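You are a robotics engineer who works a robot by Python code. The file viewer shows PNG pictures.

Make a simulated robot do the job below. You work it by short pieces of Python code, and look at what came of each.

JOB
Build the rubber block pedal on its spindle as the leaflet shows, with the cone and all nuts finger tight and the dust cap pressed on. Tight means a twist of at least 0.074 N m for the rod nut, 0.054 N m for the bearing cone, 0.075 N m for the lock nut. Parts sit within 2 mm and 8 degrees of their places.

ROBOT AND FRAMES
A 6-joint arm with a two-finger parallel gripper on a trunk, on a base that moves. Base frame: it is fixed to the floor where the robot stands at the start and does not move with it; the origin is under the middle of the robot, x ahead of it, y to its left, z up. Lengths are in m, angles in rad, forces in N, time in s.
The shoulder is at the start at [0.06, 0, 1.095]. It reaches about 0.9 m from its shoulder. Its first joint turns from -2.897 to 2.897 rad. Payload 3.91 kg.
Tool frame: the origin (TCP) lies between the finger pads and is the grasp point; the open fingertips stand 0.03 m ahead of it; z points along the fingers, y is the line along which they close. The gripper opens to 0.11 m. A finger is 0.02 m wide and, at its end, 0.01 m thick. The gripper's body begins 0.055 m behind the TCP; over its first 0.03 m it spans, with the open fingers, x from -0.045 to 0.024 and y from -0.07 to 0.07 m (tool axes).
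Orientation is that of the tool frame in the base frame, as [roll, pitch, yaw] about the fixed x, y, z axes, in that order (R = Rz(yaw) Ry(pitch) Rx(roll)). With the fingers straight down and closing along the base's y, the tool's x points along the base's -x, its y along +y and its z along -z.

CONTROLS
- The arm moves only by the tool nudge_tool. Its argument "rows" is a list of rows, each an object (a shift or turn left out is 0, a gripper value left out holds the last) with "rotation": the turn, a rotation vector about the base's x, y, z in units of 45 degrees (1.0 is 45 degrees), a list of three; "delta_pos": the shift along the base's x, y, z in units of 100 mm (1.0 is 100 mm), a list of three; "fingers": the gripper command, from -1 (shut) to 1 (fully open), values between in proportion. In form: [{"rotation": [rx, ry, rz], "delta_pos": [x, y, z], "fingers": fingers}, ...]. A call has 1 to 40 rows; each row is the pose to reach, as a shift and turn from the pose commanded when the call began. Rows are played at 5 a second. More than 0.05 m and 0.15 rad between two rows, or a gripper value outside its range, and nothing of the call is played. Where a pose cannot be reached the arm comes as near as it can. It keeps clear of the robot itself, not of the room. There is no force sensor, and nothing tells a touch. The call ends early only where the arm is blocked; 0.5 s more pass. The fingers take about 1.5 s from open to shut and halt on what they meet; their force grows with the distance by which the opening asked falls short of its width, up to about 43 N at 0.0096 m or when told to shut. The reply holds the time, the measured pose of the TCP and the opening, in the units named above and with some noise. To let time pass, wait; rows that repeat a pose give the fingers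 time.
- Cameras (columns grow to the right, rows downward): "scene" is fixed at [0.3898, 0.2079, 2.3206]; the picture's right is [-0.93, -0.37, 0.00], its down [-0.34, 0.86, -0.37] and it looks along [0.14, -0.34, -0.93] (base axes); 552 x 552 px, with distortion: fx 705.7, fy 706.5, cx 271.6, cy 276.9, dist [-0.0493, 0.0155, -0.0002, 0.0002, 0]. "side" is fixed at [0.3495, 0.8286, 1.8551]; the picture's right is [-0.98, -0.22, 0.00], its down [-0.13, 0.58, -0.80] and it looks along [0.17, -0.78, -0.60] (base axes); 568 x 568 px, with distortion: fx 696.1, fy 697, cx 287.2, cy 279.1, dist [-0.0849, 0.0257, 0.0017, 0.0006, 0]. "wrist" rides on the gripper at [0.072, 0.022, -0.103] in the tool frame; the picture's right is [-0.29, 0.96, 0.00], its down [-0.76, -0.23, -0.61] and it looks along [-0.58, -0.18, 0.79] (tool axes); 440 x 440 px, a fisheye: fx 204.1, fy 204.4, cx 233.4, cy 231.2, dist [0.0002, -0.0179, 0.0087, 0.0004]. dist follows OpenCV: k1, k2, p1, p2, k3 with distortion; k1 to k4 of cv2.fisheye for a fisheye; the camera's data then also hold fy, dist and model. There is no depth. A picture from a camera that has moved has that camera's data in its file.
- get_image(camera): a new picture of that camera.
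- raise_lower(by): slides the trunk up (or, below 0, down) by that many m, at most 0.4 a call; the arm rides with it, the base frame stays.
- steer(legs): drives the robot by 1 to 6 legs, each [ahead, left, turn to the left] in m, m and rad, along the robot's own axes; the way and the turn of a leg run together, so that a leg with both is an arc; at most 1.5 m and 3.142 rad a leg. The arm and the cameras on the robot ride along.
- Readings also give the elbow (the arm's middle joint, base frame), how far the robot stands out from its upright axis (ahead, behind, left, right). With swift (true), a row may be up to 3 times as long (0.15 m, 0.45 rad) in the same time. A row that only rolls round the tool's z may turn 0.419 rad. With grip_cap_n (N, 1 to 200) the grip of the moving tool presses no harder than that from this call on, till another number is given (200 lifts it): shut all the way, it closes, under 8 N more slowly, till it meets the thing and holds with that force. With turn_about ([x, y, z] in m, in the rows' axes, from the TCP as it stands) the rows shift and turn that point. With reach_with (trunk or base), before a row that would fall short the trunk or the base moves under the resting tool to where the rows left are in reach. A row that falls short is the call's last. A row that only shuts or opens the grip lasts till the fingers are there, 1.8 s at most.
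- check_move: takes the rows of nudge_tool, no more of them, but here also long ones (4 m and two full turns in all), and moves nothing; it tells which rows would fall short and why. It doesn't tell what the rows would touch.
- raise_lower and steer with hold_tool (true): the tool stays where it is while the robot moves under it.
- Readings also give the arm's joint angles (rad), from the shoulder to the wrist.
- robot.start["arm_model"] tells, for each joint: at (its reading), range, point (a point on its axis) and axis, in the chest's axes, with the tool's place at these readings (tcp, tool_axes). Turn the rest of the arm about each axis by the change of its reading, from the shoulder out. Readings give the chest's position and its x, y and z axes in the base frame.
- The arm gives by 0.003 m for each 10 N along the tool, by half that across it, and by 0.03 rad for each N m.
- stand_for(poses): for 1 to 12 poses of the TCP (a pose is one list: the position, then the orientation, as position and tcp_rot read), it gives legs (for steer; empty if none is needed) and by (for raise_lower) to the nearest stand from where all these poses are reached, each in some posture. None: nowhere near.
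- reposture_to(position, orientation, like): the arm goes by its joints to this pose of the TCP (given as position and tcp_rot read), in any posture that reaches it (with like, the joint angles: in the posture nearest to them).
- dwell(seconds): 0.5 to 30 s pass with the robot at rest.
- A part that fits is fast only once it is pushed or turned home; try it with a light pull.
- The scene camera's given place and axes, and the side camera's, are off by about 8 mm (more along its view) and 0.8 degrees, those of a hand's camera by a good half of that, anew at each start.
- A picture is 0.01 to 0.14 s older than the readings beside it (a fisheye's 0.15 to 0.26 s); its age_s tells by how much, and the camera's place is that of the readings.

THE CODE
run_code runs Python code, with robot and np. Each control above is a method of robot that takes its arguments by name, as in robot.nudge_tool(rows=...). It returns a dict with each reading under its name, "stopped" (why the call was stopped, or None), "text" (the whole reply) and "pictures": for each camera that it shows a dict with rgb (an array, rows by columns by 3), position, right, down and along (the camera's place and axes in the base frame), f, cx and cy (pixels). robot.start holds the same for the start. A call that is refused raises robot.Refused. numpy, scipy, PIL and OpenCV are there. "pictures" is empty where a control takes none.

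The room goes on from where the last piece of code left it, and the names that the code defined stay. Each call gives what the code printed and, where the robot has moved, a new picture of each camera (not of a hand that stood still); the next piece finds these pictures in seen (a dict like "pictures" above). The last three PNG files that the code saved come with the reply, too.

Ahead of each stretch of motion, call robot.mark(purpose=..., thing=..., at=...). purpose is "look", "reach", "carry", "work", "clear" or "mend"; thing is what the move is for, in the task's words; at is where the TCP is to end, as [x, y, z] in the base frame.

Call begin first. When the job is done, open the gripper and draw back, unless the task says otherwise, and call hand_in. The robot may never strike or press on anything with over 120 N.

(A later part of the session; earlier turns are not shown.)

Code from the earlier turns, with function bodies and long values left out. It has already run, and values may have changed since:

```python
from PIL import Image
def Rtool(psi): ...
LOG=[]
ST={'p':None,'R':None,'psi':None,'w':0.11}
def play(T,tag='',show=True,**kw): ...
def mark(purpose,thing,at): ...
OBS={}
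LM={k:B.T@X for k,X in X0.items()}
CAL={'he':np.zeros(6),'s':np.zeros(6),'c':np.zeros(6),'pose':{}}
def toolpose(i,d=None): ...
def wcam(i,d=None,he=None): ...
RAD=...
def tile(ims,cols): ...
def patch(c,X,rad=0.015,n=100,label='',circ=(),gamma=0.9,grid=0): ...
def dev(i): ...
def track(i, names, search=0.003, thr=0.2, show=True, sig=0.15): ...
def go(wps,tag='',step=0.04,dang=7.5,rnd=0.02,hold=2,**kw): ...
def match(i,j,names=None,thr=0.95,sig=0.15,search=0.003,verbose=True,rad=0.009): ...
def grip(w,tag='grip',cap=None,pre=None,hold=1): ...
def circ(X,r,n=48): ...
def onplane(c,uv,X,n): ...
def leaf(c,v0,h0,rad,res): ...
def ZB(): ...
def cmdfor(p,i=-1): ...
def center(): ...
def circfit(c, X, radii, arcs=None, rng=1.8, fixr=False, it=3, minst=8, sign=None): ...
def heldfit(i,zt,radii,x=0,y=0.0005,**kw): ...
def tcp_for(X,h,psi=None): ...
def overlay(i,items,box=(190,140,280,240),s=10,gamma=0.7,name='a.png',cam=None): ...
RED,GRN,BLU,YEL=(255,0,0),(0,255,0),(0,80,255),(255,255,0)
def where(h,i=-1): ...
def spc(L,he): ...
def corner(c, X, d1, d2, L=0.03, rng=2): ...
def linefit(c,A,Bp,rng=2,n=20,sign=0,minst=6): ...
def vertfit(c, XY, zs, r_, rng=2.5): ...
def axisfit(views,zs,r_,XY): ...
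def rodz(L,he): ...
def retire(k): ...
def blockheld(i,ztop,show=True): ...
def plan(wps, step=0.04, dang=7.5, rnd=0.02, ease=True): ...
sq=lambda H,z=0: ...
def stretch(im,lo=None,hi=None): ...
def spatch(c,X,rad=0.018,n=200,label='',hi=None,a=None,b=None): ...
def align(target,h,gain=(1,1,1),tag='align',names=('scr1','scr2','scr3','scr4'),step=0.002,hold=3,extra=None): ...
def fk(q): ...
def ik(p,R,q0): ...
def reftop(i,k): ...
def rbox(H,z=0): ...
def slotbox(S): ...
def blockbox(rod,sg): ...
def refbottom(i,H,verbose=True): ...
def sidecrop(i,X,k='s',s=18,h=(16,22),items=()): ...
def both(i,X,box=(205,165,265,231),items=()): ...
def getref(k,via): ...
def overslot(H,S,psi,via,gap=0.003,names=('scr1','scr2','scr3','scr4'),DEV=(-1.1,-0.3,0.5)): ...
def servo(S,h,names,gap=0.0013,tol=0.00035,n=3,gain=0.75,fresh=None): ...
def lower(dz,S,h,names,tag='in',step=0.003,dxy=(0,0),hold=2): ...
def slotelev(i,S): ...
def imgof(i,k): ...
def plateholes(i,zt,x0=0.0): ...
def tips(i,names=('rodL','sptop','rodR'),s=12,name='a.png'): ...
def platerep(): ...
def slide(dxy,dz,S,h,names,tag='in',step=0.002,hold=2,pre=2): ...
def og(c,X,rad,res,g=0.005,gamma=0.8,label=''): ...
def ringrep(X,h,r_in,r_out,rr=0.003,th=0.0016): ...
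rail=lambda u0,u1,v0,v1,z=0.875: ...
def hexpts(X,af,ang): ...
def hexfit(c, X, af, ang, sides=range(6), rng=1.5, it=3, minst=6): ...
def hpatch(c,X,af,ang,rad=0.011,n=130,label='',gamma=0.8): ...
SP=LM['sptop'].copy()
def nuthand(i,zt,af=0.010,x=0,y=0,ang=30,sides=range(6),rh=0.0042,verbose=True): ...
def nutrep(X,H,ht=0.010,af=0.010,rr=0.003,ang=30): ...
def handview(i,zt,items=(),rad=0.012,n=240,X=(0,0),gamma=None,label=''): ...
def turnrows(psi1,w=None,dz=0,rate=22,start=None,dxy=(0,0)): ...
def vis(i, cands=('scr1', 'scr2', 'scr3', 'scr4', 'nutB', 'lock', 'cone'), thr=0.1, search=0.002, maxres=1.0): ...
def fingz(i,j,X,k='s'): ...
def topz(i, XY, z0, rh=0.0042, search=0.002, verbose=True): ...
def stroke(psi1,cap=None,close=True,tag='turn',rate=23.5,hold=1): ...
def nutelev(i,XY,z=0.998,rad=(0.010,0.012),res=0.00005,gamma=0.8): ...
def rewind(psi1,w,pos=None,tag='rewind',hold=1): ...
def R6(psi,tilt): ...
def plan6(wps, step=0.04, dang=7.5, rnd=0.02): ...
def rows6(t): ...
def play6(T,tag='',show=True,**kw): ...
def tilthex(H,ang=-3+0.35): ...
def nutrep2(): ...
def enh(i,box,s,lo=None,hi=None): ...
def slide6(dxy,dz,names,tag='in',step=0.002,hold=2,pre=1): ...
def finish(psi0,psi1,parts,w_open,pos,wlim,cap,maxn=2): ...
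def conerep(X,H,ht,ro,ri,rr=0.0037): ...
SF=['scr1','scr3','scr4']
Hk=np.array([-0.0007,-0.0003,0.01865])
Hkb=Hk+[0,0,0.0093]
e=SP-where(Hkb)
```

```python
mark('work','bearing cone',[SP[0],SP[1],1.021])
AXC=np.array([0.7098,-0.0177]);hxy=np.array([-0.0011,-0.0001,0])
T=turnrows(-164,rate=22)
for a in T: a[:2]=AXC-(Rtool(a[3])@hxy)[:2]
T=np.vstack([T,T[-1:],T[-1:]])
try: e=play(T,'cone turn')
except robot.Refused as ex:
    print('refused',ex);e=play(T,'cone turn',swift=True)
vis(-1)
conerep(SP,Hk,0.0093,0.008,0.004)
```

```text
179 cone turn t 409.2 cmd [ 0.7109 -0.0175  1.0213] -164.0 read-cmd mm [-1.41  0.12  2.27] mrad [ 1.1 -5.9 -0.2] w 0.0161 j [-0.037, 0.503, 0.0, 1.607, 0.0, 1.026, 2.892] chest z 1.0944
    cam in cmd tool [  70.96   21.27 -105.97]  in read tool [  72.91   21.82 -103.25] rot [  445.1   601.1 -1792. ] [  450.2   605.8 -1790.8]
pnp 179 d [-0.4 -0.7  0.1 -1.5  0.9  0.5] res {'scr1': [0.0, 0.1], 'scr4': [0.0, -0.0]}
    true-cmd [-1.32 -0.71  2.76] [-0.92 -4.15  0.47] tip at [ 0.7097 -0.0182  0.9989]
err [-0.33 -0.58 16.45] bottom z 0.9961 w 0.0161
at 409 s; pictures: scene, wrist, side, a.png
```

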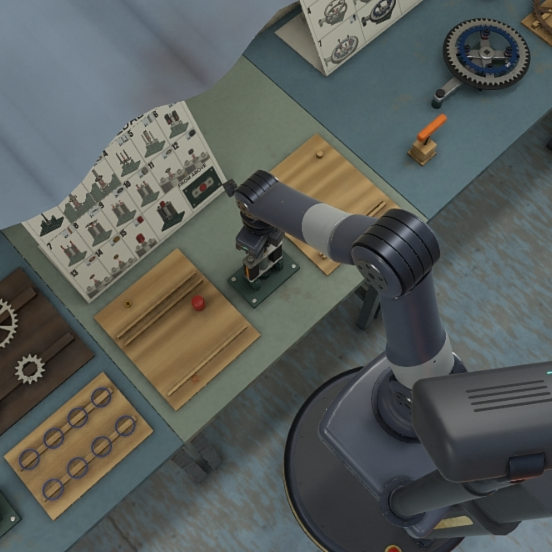

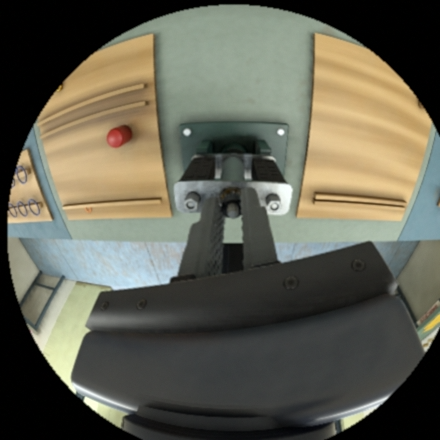

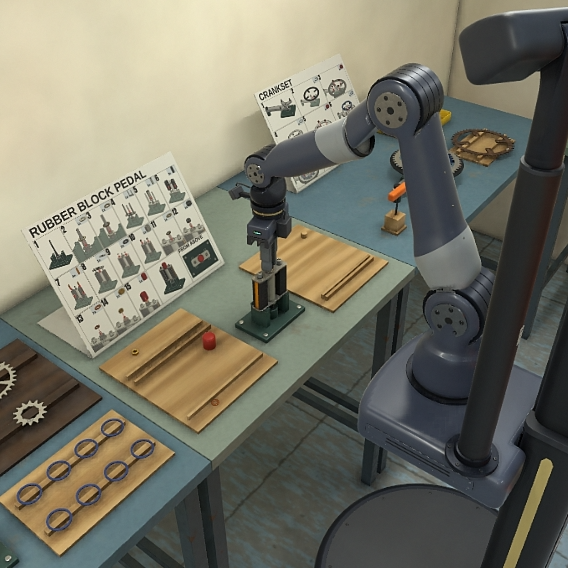

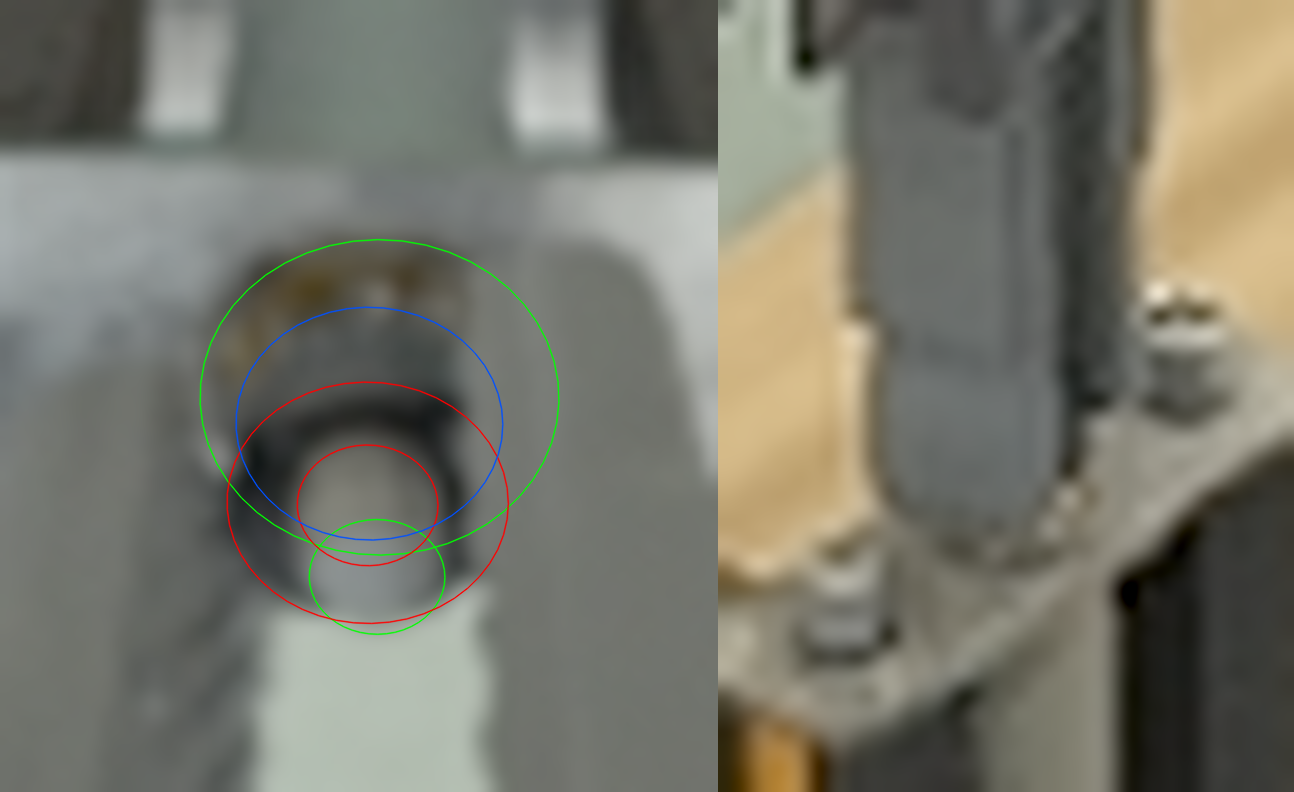

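```python
rewind(166,0.0220,pos=[AXC[0],AXC[1],1.0222],hold=2);k1=len(LOG)-1
vis(-1);print('off axis',np.round((SP-where(np.array([0,-0.0003,0.024])))[:2]*1e3,2))
e=stroke(-164,cap=22,hold=2)
vis(-1)
Image.fromarray(np.hstack([nutelev(i,SP,z=1.0,rad=(0.014,0.026),res=0.00007,gamma=0.6) for i in (178,179,k1,-1)])).save('a.png')
```

```text
pnp 180 d [-0.1 -0.3 -0.  -1.1  0.6 -0.7] res {'scr1': [0.1, -0.1], 'scr3': [0.0, 0.1], 'scr4': [-0.0, -0.0]}
    true-cmd [-1.12 -0.65  0.12] [-6.11  2.39 -0.62] tip at [ 0.7086 -0.0185  0.9971]
off axis [-0.1  -0.51]
181 turn psi -164.0 w 0.015 z 1.0217 yaw lag mrad -5.2 t None
pnp 181 d [ 0.6  0.4 -0.5  1.  -1.  -0.3] res {'scr1': [0.1, -0.1], 'scr4': [-0.1, -0.0]}
    true-cmd [-1.3  -0.84 -1.34] [ 0.52  4.17 -5.42] tip at [ 0.7084 -0.0185  0.9957]
at 418 s; pictures: scene, wrist, side, a.png
```

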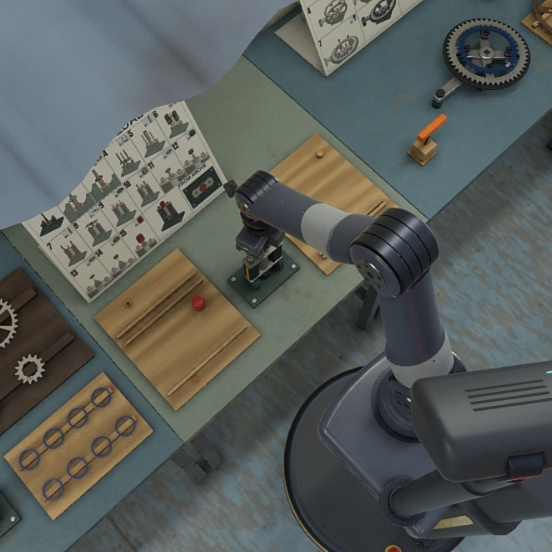

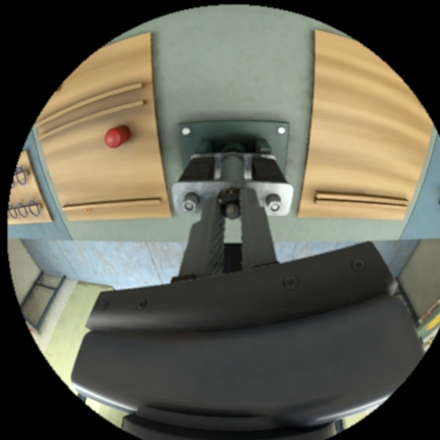

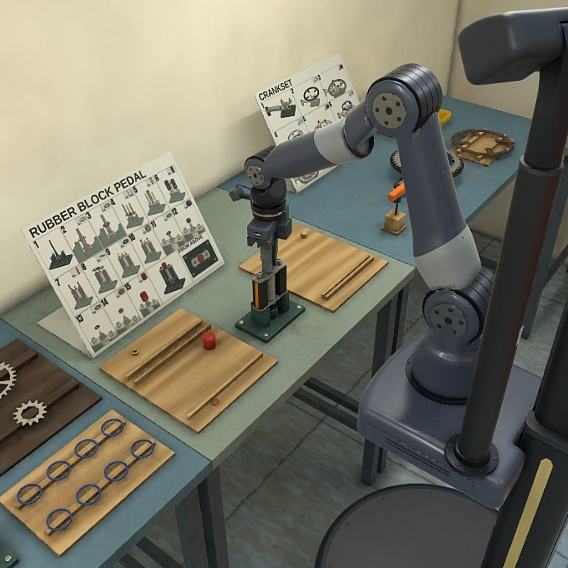

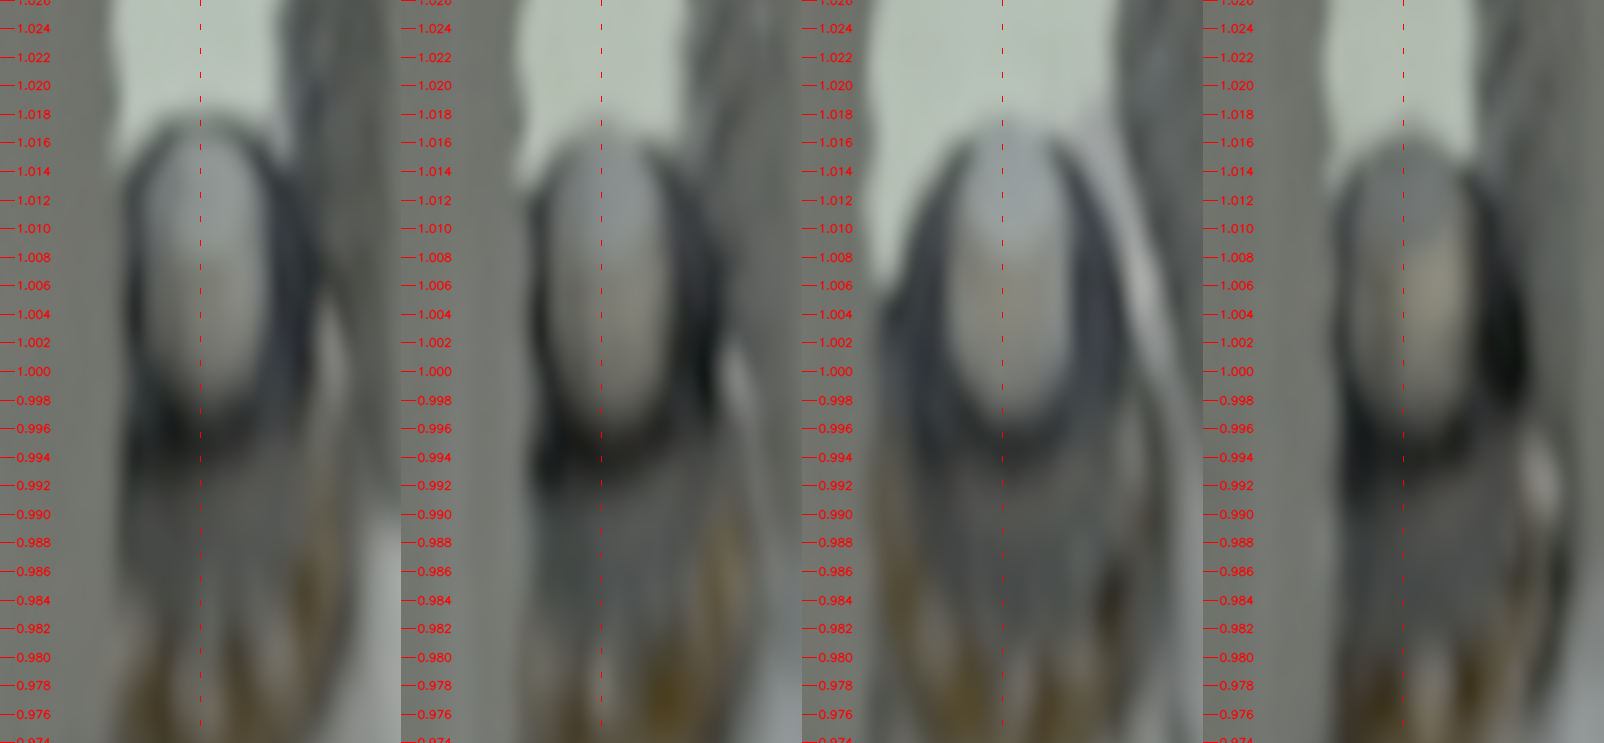

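```python
rewind(151,0.0215,pos=[AXC[0],AXC[1],1.0218],hold=1);k2=len(LOG)-1
e=stroke(106,cap=22,hold=1);w0=e['width']
e=stroke(-164,close=False,hold=2)
vis(-1)
Image.fromarray(np.hstack([nutelev(i,SP,z=1.0,rad=(0.014,0.026),res=0.00007,gamma=0.6) for i in (179,181,-1)])).save('a.png')
```

```text
183 turn psi 106.0 w 0.0154 z 1.0215 yaw lag mrad -5.4 t None
184 turn psi -164.0 w 0.0154 z 1.0213 yaw lag mrad -4.2 t None
pnp 184 d [ 0.1 -0.3 -0.1 -0.6 -0.1  0.5] res {'scr1': [0.0, 0.0], 'scr4': [0.0, -0.0]}
    true-cmd [-1.25 -0.96 -1.04] [-0.54  0.38 -2.62] tip at [ 0.7085 -0.0187  0.9956]
at 427 s; pictures: scene, wrist, side, a.png
```

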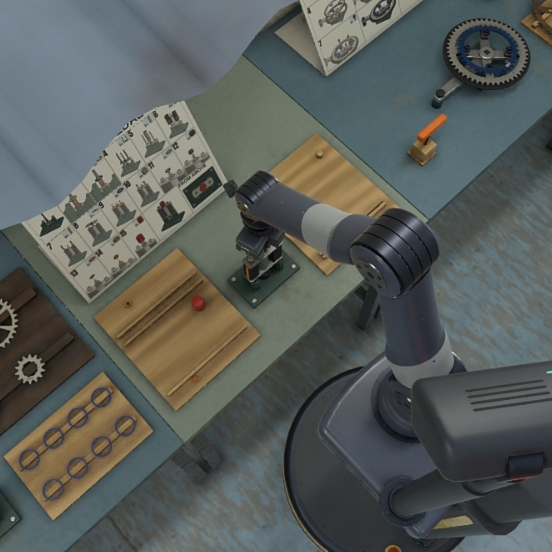

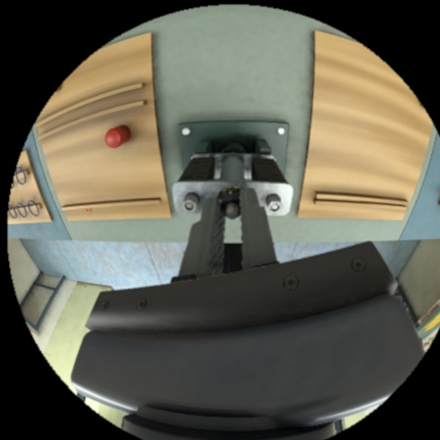

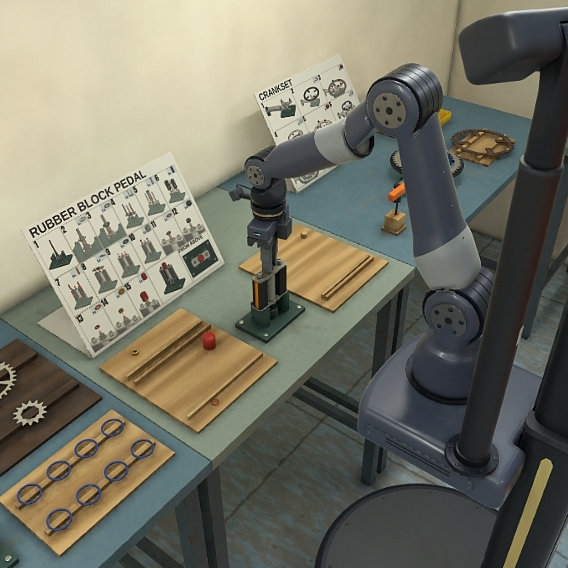

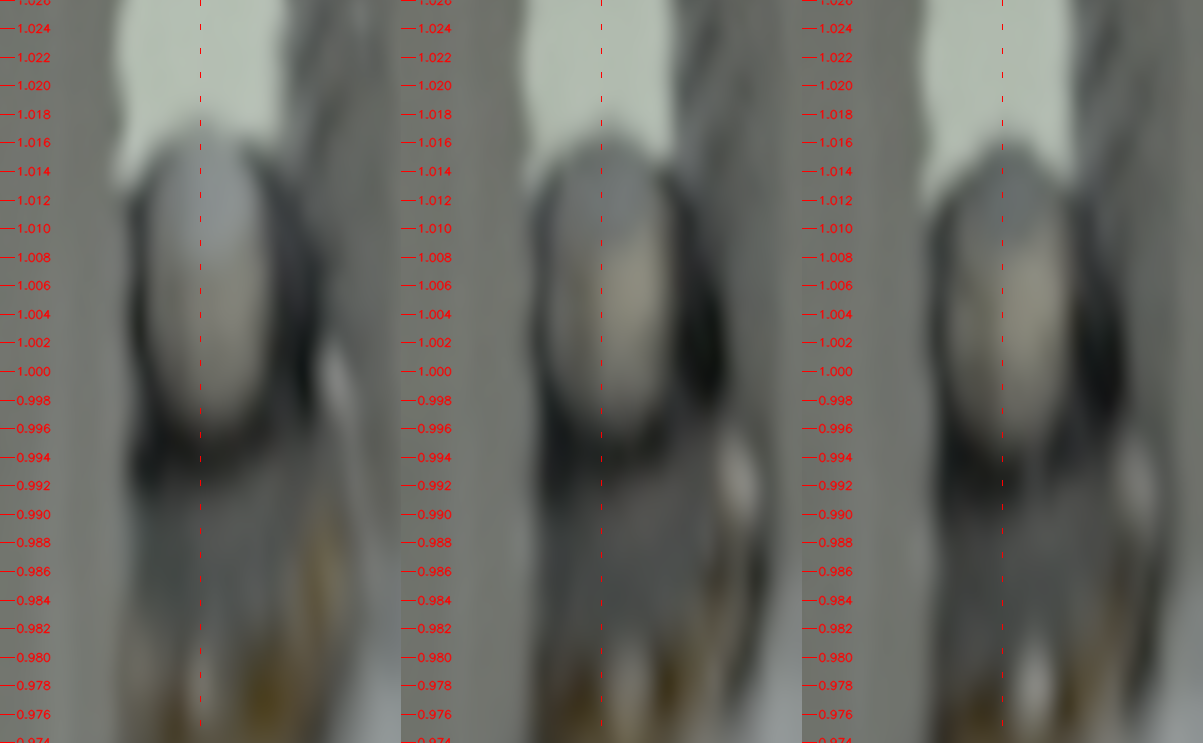

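```python
rewind(166,0.0215,pos=[AXC[0],AXC[1],1.0216],hold=2);k3=len(LOG)-1
vis(-1)
e=stroke(151,cap=22,hold=1);w0=e['width']
for a in (-9,-164):
    e=stroke(a,close=False,hold=2)
    if abs(e['width']-w0)>0.00025:break
vis(-1)
Image.fromarray(np.hstack([nutelev(i,SP,z=1.0,rad=(0.014,0.026),res=0.00007,gamma=0.6) for i in (k1,k3,184,-1)])).save('a.png')
```

```text
pnp 185 d [ 0.3  0.5 -0.6  0.8 -0.5 -0.6] res {'scr1': [0.1, -0.1], 'scr3': [-0.1, 0.0], 'scr4': [-0.1, 0.0]}
    true-cmd [-2.05 -1.54  1.33] [-3.4   3.4  -2.32] tip at [ 0.7077 -0.0193  0.9977]
186 turn psi 151.0 w 0.0159 z 1.0229 yaw lag mrad -1.8 t None
187 turn psi -9.0 w 0.0148 z 1.0225 yaw lag mrad -4.5 t None
pnp 187 d [-0.2 -0.2 -0.3  0.5  1.  -2. ] res {'scr2': [0.1, 0.1], 'scr3': [0.1, 0.2], 'scr4': [-0.5, -1.2], 'lock': [0.0, -0.0]}
    true-cmd [-1.66 -0.45  0.63] [ 1.33  0.43 -6.25] tip at [ 0.7081 -0.0181  0.997 ]
at 435 s; pictures: scene, wrist, side, a.png
```

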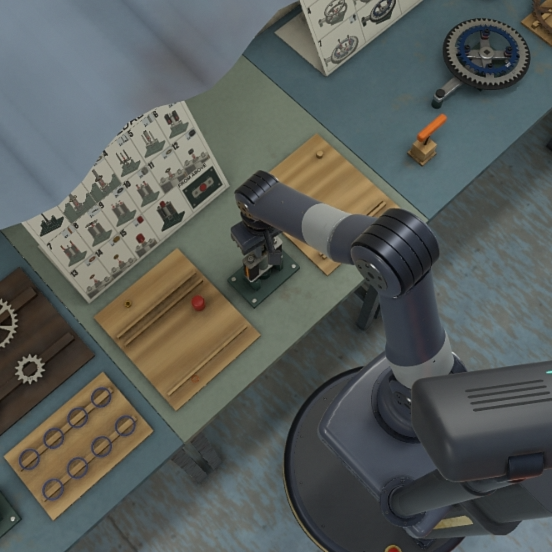

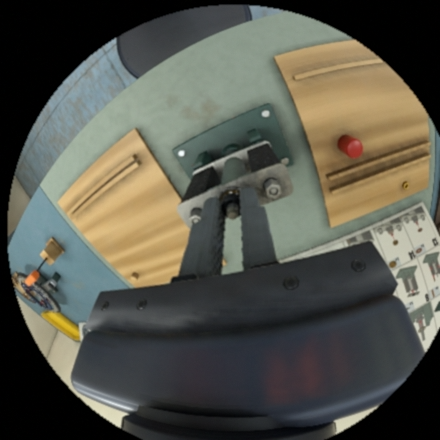

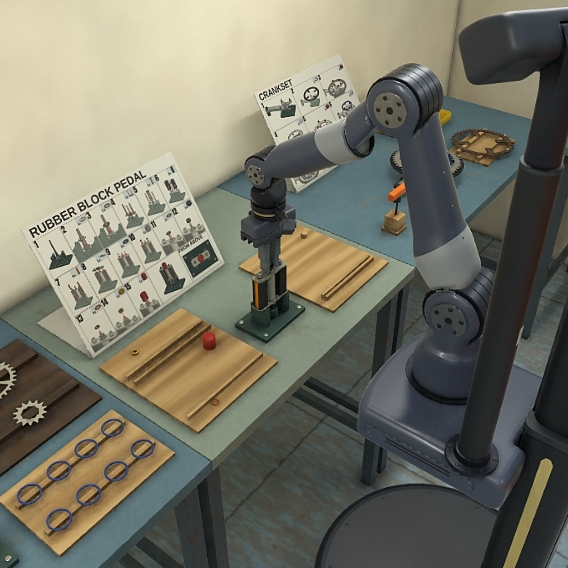

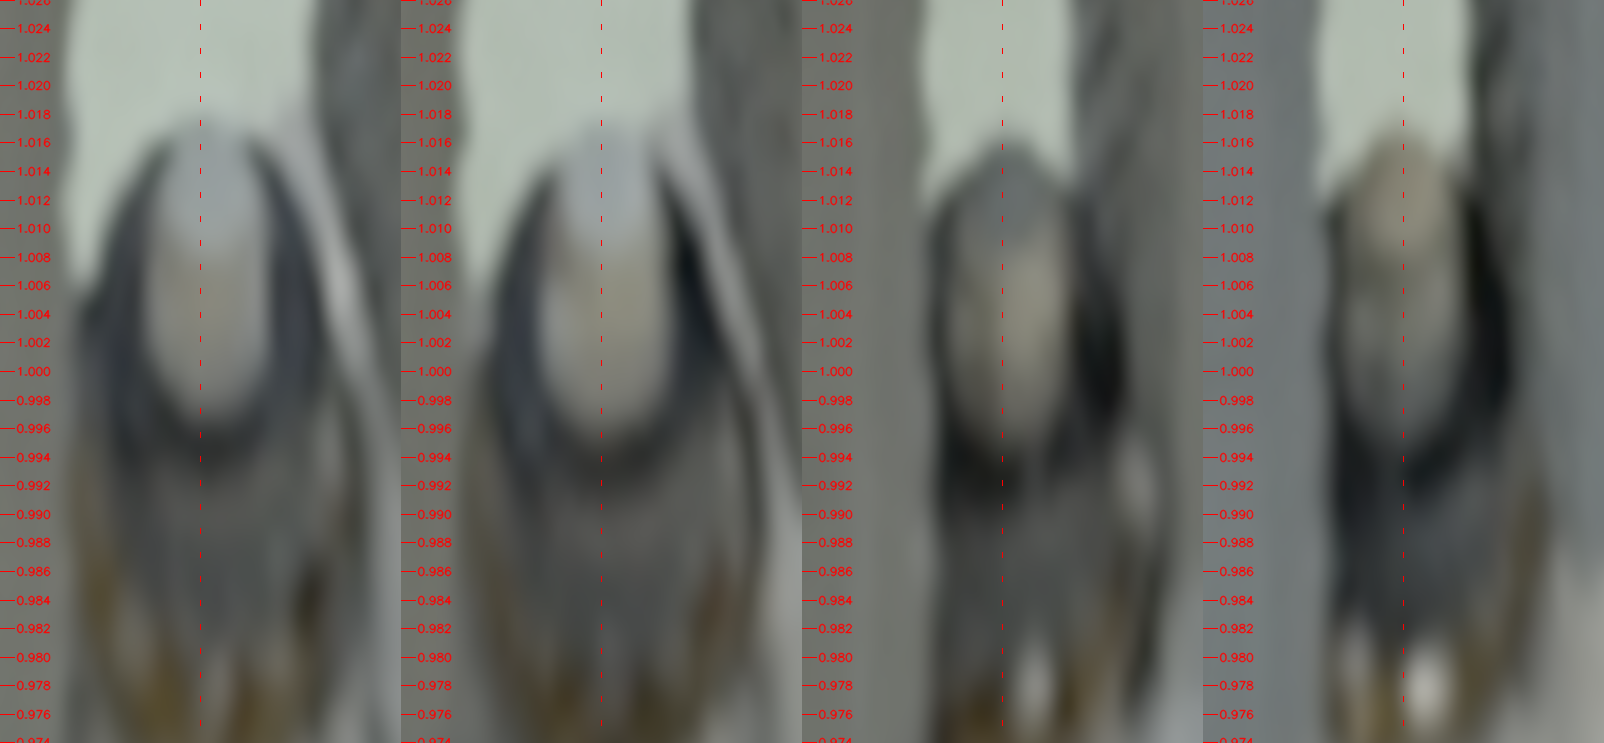

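```python
w0=LOG[-1]['width']
for a in (-29,-96,-164):
    e=stroke(a,close=False,hold=1)
    if abs(e['width']-w0)>0.0004:break
vis(-1)
Image.fromarray(np.hstack([nutelev(i,SP,z=1.0,rad=(0.014,0.026),res=0.00007,gamma=0.6) for i in (181,184,-1)])).save('a.png')
```

```text
188 turn psi -29.0 w 0.0148 z 1.0224 yaw lag mrad -3.4 t None
189 turn psi -96.0 w 0.0148 z 1.0223 yaw lag mrad -1.0 t None
190 turn psi -164.0 w 0.0148 z 1.0221 yaw lag mrad -4.2 t None
pnp 190 d [-3.1  0.7  0.3  1.9  2.6  1.3] res {'scr1': [-0.1, 0.1]}
    true-cmd [-3.58  0.76  0.55] [ 5.42  2.93 -2.63] tip at [ 0.7061 -0.0168  0.997 ]
at 438 s; pictures: scene, wrist, side, a.png
```

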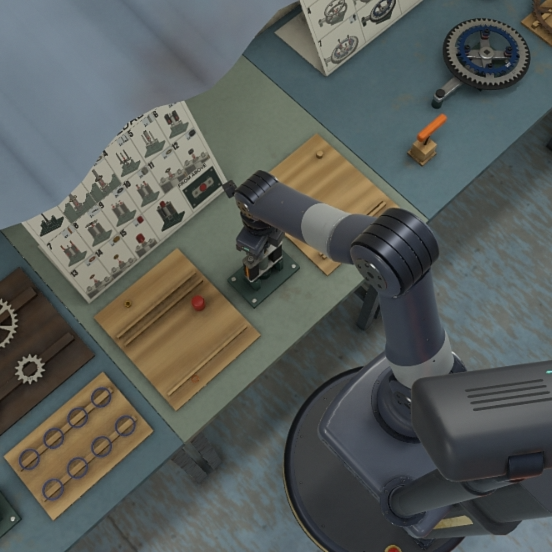

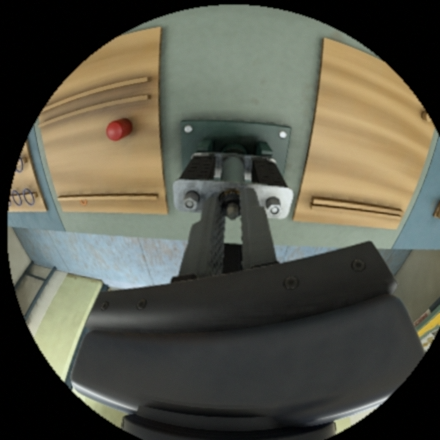

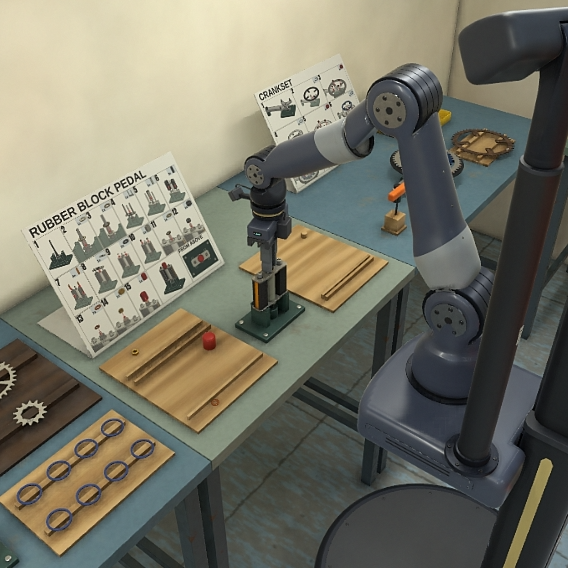

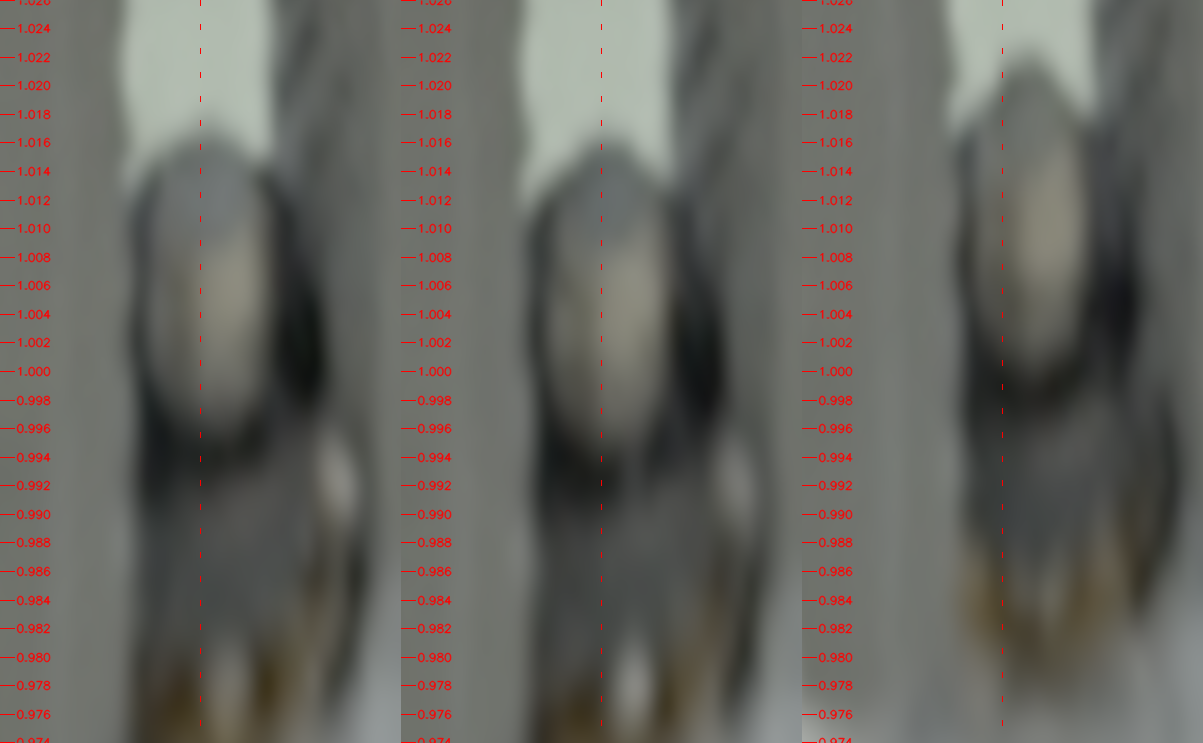

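```python
for k in ('scr1',): OBS.pop((190,k),None)
CAL['pose'].pop(190,None)
rewind(151,0.0215,pos=[AXC[0],AXC[1],1.0214],hold=2);k4=len(LOG)-1
vis(-1)
ws=[]
for k,a in enumerate((84,17,-50,-110,-164)):
    e=stroke(a,cap=22,close=(k==0),hold=1);ws.append(e['width'])
    if k and e['width']-min(ws)>0.0005:break
Image.fromarray(np.hstack([nutelev(i,SP,z=1.0,rad=(0.014,0.026),res=0.00007,gamma=0.6) for i in (k1,k3,k4)])).save('a.png')
```

```text
pnp 191 d [ 0.1  0.1 -0.3 -0.4  0.1 -0.4] res {'scr1': [0.1, -0.1], 'scr3': [0.0, 0.1], 'scr4': [-0.1, -0.0]}
    true-cmd [-1.31 -1.88 -0.09] [-4.35  1.7   2.21] tip at [ 0.7084 -0.0197  0.9961]
192 turn psi 84.0 w 0.0154 z 1.0201 yaw lag mrad -7.4 t None
193 turn psi 17.0 w 0.0154 z 1.02 yaw lag mrad -1.3 t None
194 turn psi -50.0 w 0.0158 z 1.0205 yaw lag mrad -1.9 t None
195 turn psi -110.0 w 0.0161 z 1.0206 yaw lag mrad -0.7 t None
at 448 s; pictures: scene, wrist, side, a.png
```

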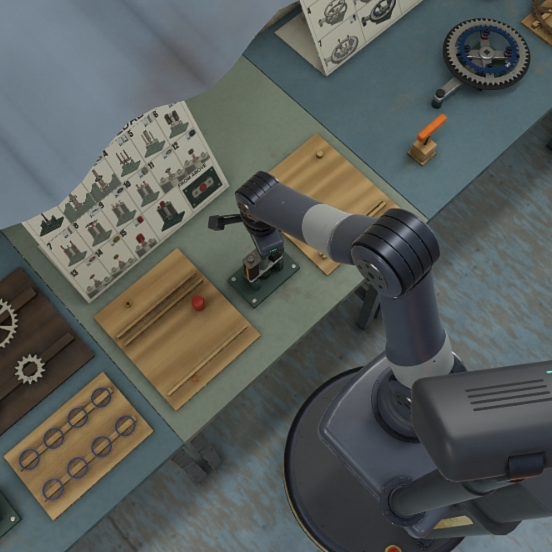

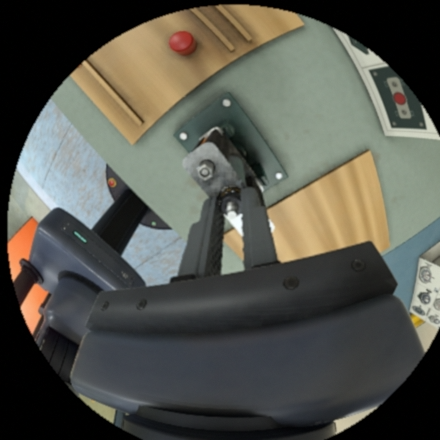

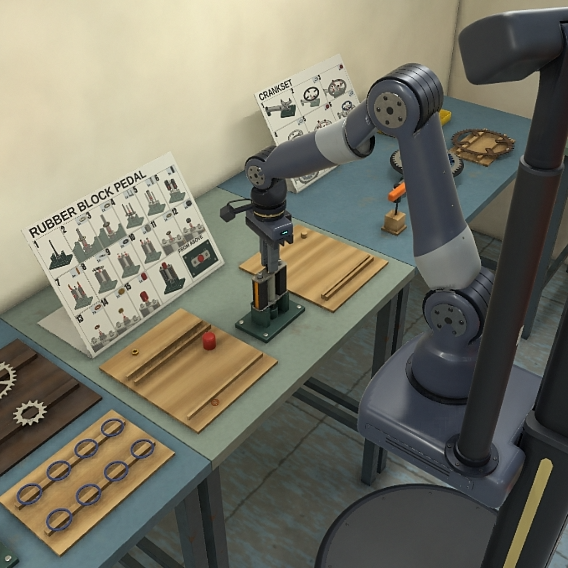

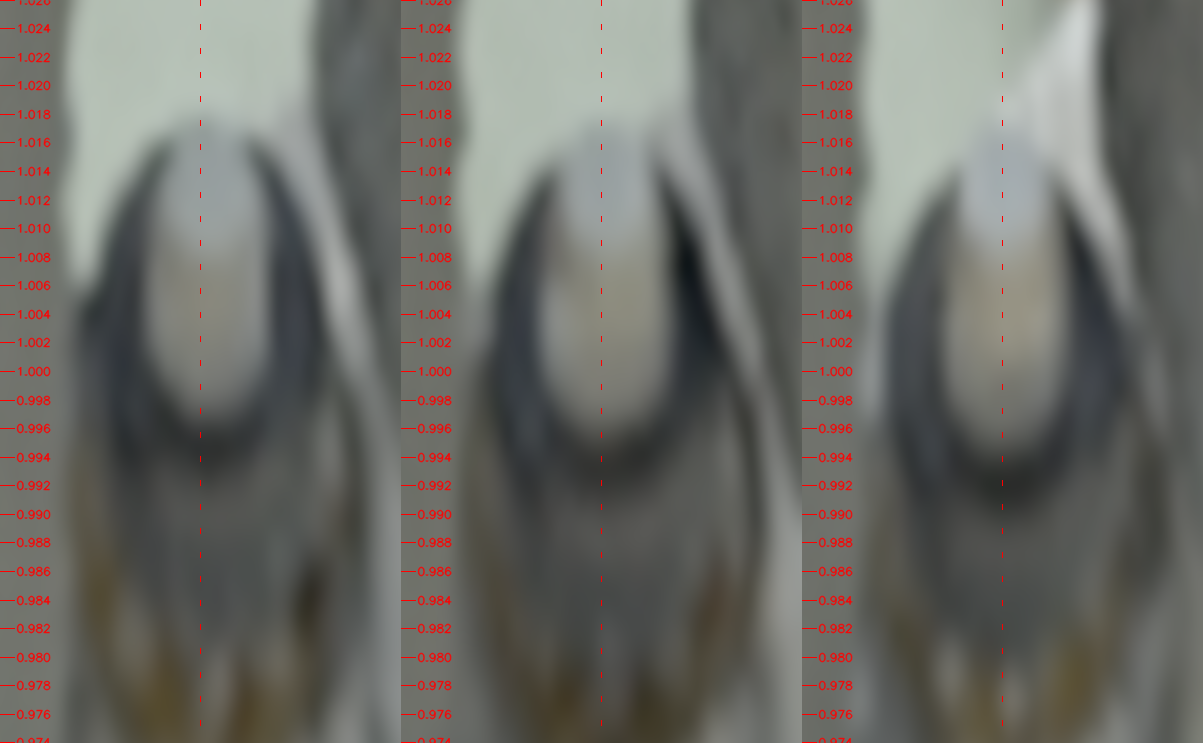

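```python
for a in (-132,-155):
    e=stroke(a,cap=30,close=False,hold=1,rate=12)
mark('clear','bearing cone',ST['p']+[0,0,0.035])
e=grip(0.0215,'cone release',hold=3);k5=len(LOG)-1
vis(-1)
Image.fromarray(np.hstack([nutelev(i,SP,z=1.0,rad=(0.014,0.026),res=0.00007,gamma=0.6) for i in (k3,k4,k5)])).save('a.png')
ims=[patch(wcam(i),LM['tab'],0.018,200,f'{i}',circ=(0.0042,0.008),gamma=0.8,grid=0.001) for i in (111,112,2)]
Image.fromarray(tile(ims,3)).save('b.png')
```

```text
196 turn psi -132.0 w 0.0152 z 1.022 yaw lag mrad 5.3 t None
197 turn psi -155.0 w 0.016 z 1.0221 yaw lag mrad -5.3 t None
198 cone release t 451.4 cmd [ 0.7098 -0.0177  1.0214] -155.0 read-cmd mm [-2.25  0.42  1.5 ] mrad [-2.4 -1.1 -5.3] w 0.0219 j [-0.038, 0.503, 0.0, 1.616, -0.003, 1.021, 2.742] chest z 1.0943
    cam in cmd tool [  68.1    20.88 -103.6 ]  in read tool [  70.08   22.1  -102.04] rot [  451.1   605.4 -1795.5] [  450.6   606.  -1789.5]
pnp 198 d [ 0.6 -0.3 -0.6 -0.5 -1.1  0.4] res {'scr1': [0.1, 0.0], 'scr4': [-0.1, -0.1]}
    true-cmd [-2.32 -0.65  0.75] [-3.46 -1.15 -4.15] tip at [ 0.7075 -0.0184  0.997 ]
at 451 s; pictures: scene, wrist, side, a.png, b.png
```

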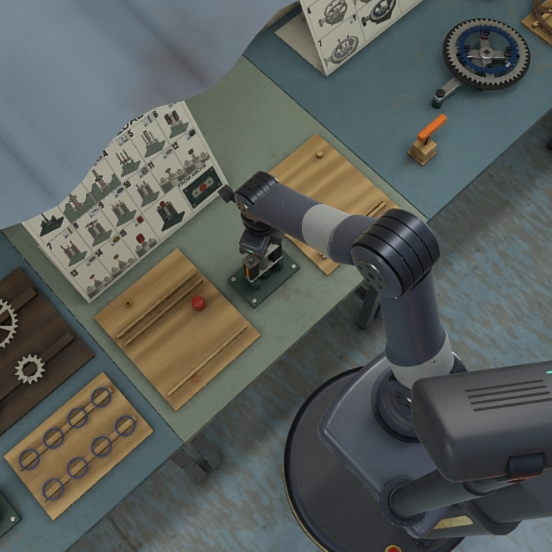

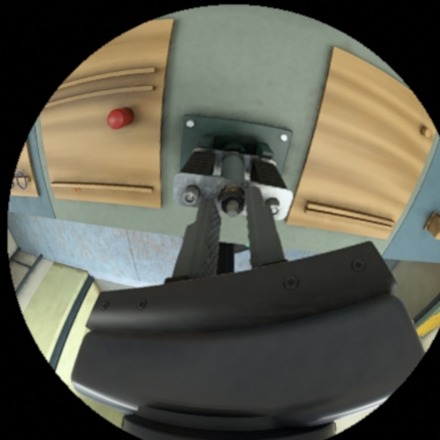

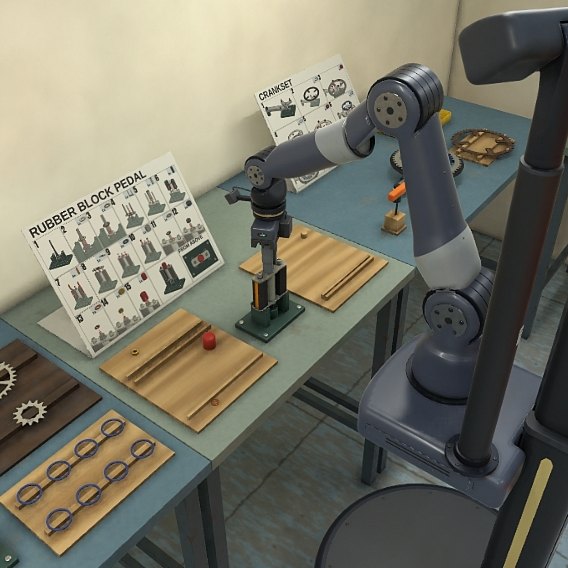

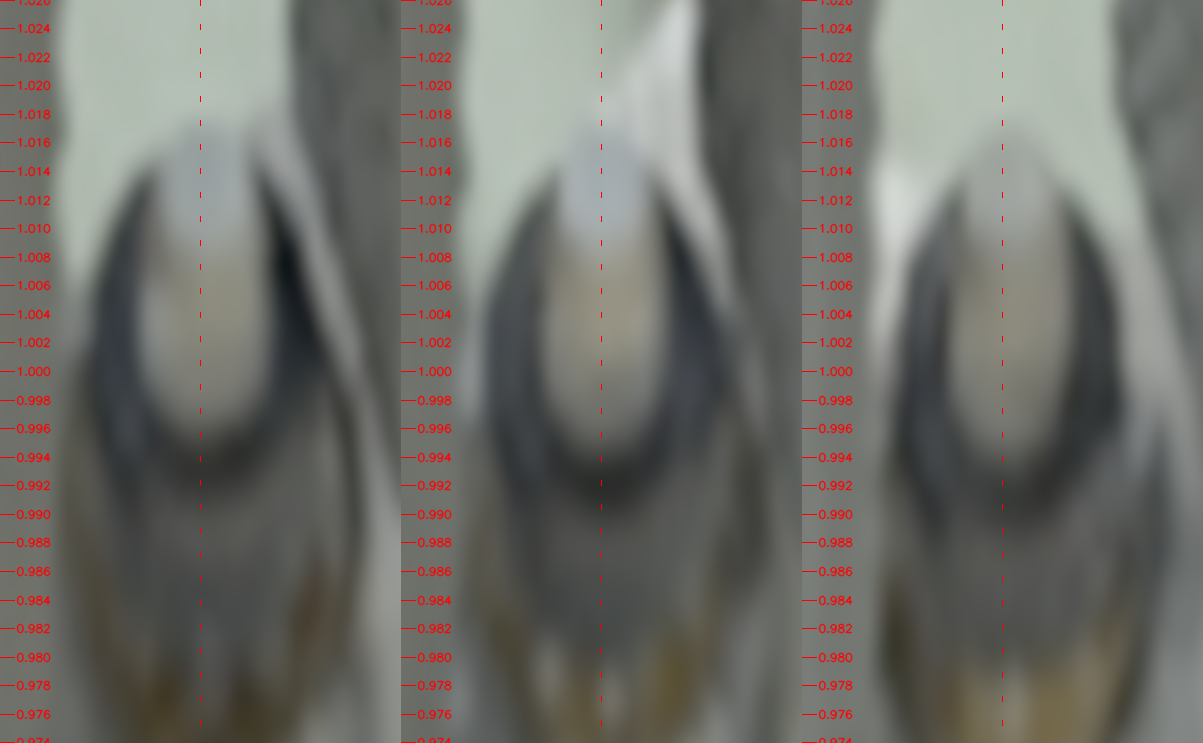

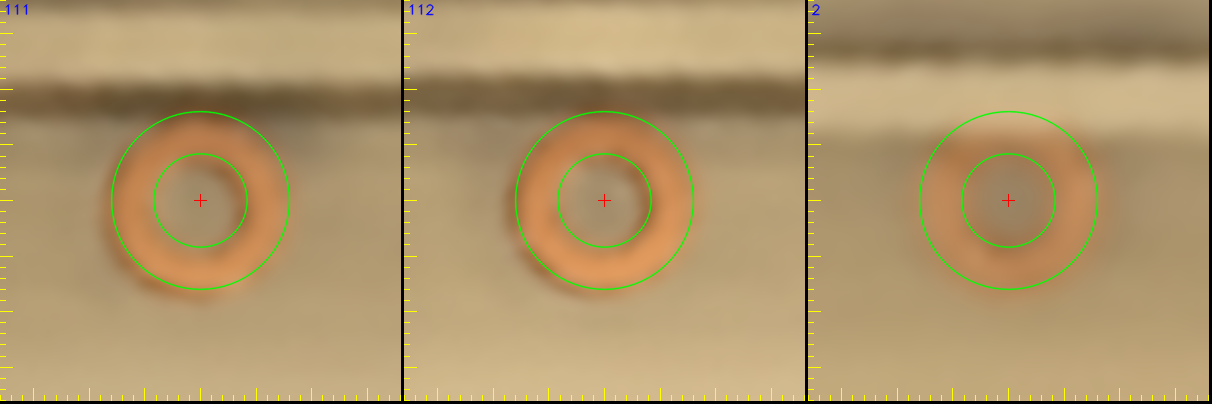

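```python
b=LM['tab'].copy();t=np.array([0.6303,b[1],0.8877])-np.array([-1.3,0.0,0.7])*1e-3
RAD['tab']=0.0072
mark('reach','copper washer',[0.6303,b[1],0.888])
go([(ST['p']+[0,0,0.032],None,None),([0.685,0.07,1.045],-95,None),([t[0],t[1],0.95],-0.5,0.027),(t+[0,0,0.028],None,None,0.02),(t+[0,0,0.017],None,None,0.005)],'tab hover',rnd=0.02,hold=2)
i=len(LOG)-1
track(-1,['tab'],thr=0.3,search=0.003)
try: match(112,i,['b1c3','b1c4'],thr=0.8,rad=0.009)
except Exception as ex: print(ex)
p,R=toolpose(i);print('washer in hand',R.T@(LM['tab']-p)*1e3)
c=wcam(i)
for nm,u,z in (('rail3 near top',0.6420,0.875),('rail3 foot',0.6420,0.863),('rail3 far top',0.6480,0.875)):
    for v0,v1 in ((0.17,0.2),(0.29,0.305)):
        du=lambda v:(v-0.26)*0.006
        try:print(nm,v0,np.round(linefit(c,[u+du(v0),v0,z],[u+du(v1),v1,z],rng=2.0,n=10,minst=3),5))
        except Exception as ex:print(nm,'-')
r3=np.array([[0.648+(v-0.26)*0.006,v,0.875] for v in np.linspace(0.2,0.311,12)]+[[0.642+(v-0.26)*0.006,v,0.875] for v in np.linspace(0.311,0.2,12)])
overlay(i,[('w',circ(LM['tab'],0.008),GRN),('w',r3,RED)],box=(175,150,295,240),s=10)
```

```text
199 tab hover t 457.7 cmd [0.6316 0.2477 0.904 ] -0.5 read-cmd mm [-0.79 -2.07 -0.1 ] mrad [-1.6  3.  -2.8] w 0.0269 j [-0.688, 0.775, 0.0, 1.616, 0.0, 0.752, 0.693] chest z 1.0933
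    cam in cmd tool [  74.61   20.48 -102.2 ]  in read tool [  74.21   22.18 -102.11] rot [  445.5   608.8 -1793. ] [  450.    608.6 -1790.5]
pnp 199 d [-0.1 -0.1  0.   0.2  0.1 -1.5] res {'b1c3': [0.0, 0.0], 'b1c4': [-0.0, -0.0]}
    true-cmd [-1.98 -1.75 -0.22] [-2.05  1.46 -4.45] tip at [0.6296 0.2459 0.8786]
    low {}
washer in hand [-4.9566  1.8973 38.8577]
rail3 near top 0.17 [0.0008 0.2116 9.     0.14  ]
rail3 near top 0.29 [ 0.0009  0.3209 10.      0.0589]
rail3 foot 0.17 [-0.0009 -0.1663 10.      0.097 ]
rail3 foot 0.29 [-0.0007 -0.8973 10.      0.0737]
rail3 far top 0.17 [0.0011 0.2711 8.     0.06  ]
rail3 far top 0.29 [ 0.001   0.4974 10.      0.051 ]
at 458 s; pictures: scene, wrist, side, a.png
```

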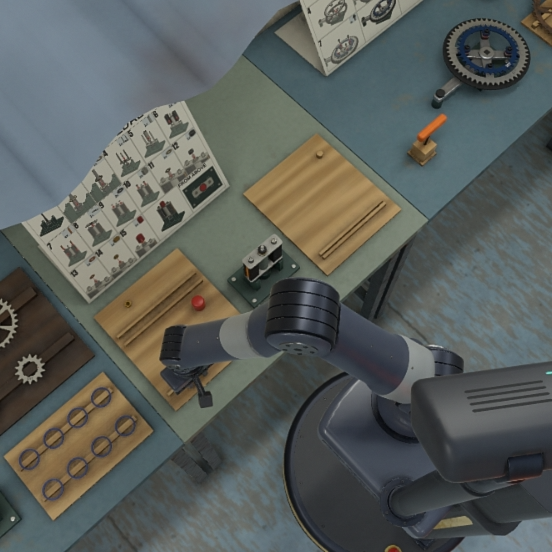

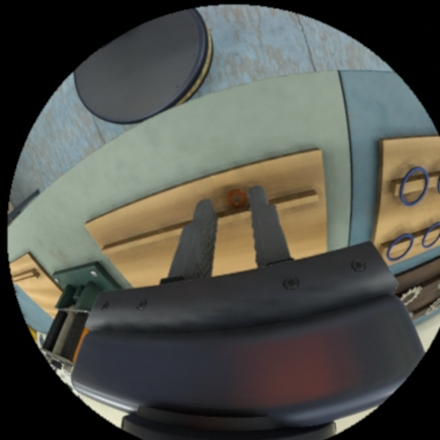

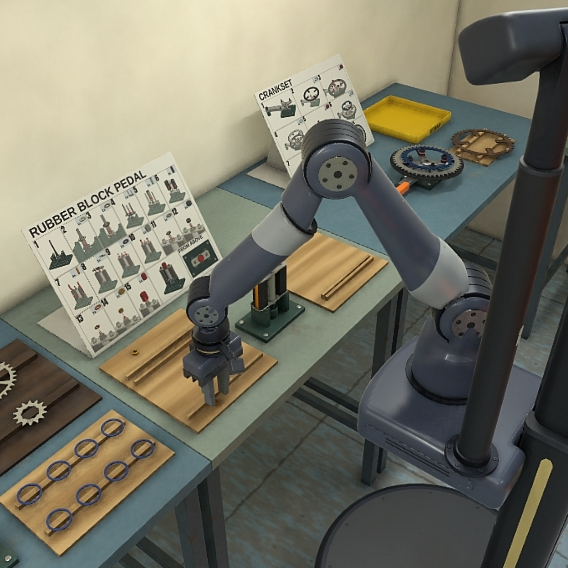

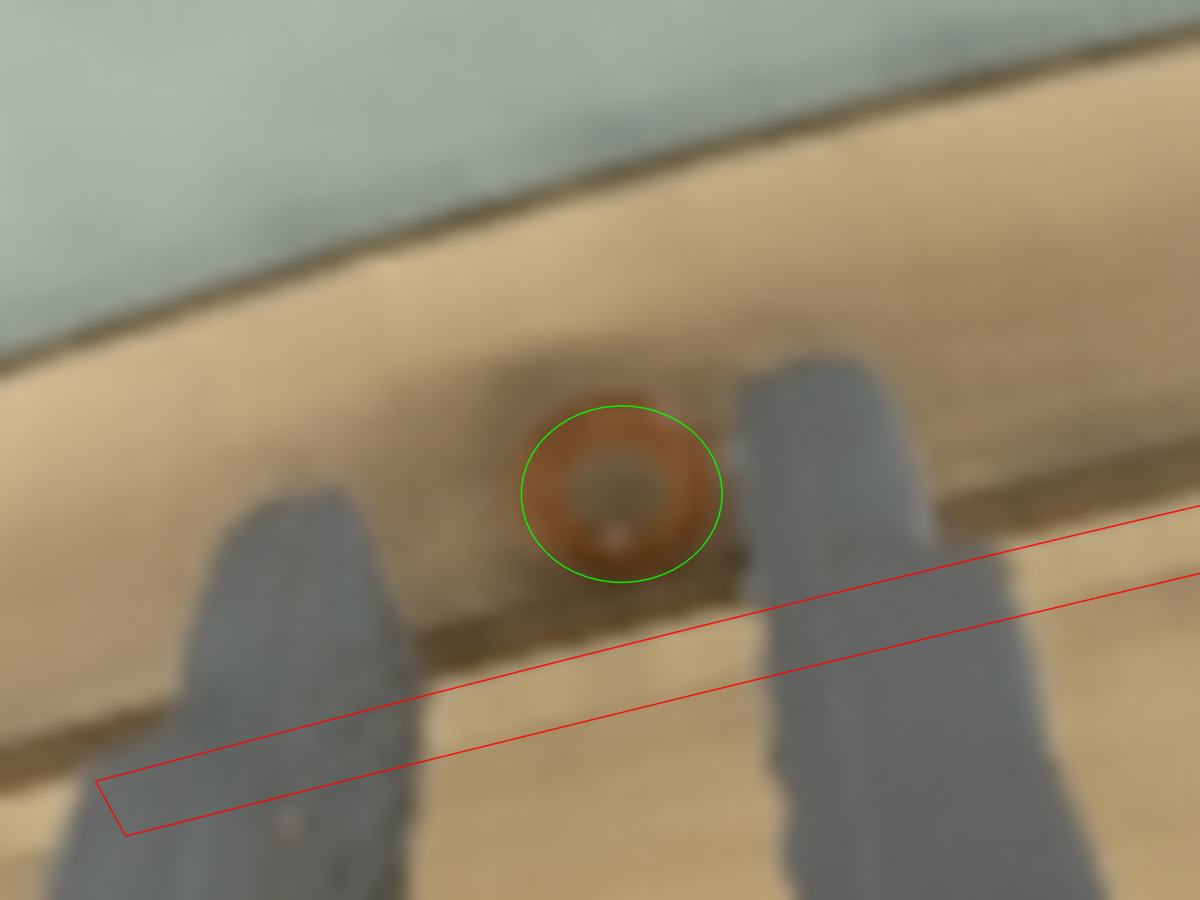

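```python
x0=ST['p']+[0.0009,0.0011,0]
T=plan([(np.r_[x0[:2],0.8980],None,None,0.004),(np.r_[x0[:2],0.8860],None,None,0.005)],rnd=0.002)
q2=T[-1].copy();q2[4]=0
e=play(np.vstack([T,T[-1:],q2,q2,q2]),'tab grip',grip_cap_n=10);i=len(LOG)-1
retire('tab')
try: match(112,i,['b1c3','b1c4'],thr=0.8,rad=0.009)
except Exception as ex: print(ex)
p,R=toolpose(i);print(p,R.T@(LM['tab']-p)*1e3)
H,r_,err,uv=heldfit(i,0.0243,[0.004],x=-0.0035,y=-0.0003,minst=3);print(H*1e3,r_*1e3,err)
Image.fromarray(handview(i,0.0243,[(circ(H,r),RED) for r in (0.0042,0.008)],gamma=0.6,rad=0.016,n=350)).save('a.png')
```

```text
200 tab grip t 460.7 cmd [0.6325 0.2488 0.886 ] -0.5 read-cmd mm [-1.37  0.85  3.8 ] mrad [ 0.6  2.  -2.8] w 0.0153 j [-0.689, 0.813, 0.0, 1.609, 0.0, 0.717, 0.695] chest z 1.0933
    cam in cmd tool [  73.78   21.08 -104.1 ]  in read tool [  72.66   20.1  -100.14] rot [  447.7   608.6 -1793.5] [  449.8   609.6 -1790.3]
pnp 200 d [-0.3 -0.8 -0.6  0.2 -0.  -0.9] res {'b1c3': [-0.0, 0.0], 'b1c4': [-0.0, -0.0]}
    true-cmd [-1.94 -0.57  2.15] [-0.33  0.11 -3.92] tip at [0.6306 0.2482 0.8629]
    low {}
[0.6306 0.2482 0.8881] [-3.9934 -0.4725 23.2364]
[-4.0882 -0.7575 24.3   ] [3.6622] 0.08031195286635832
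at 461 s; pictures: scene, wrist, side, a.png
```

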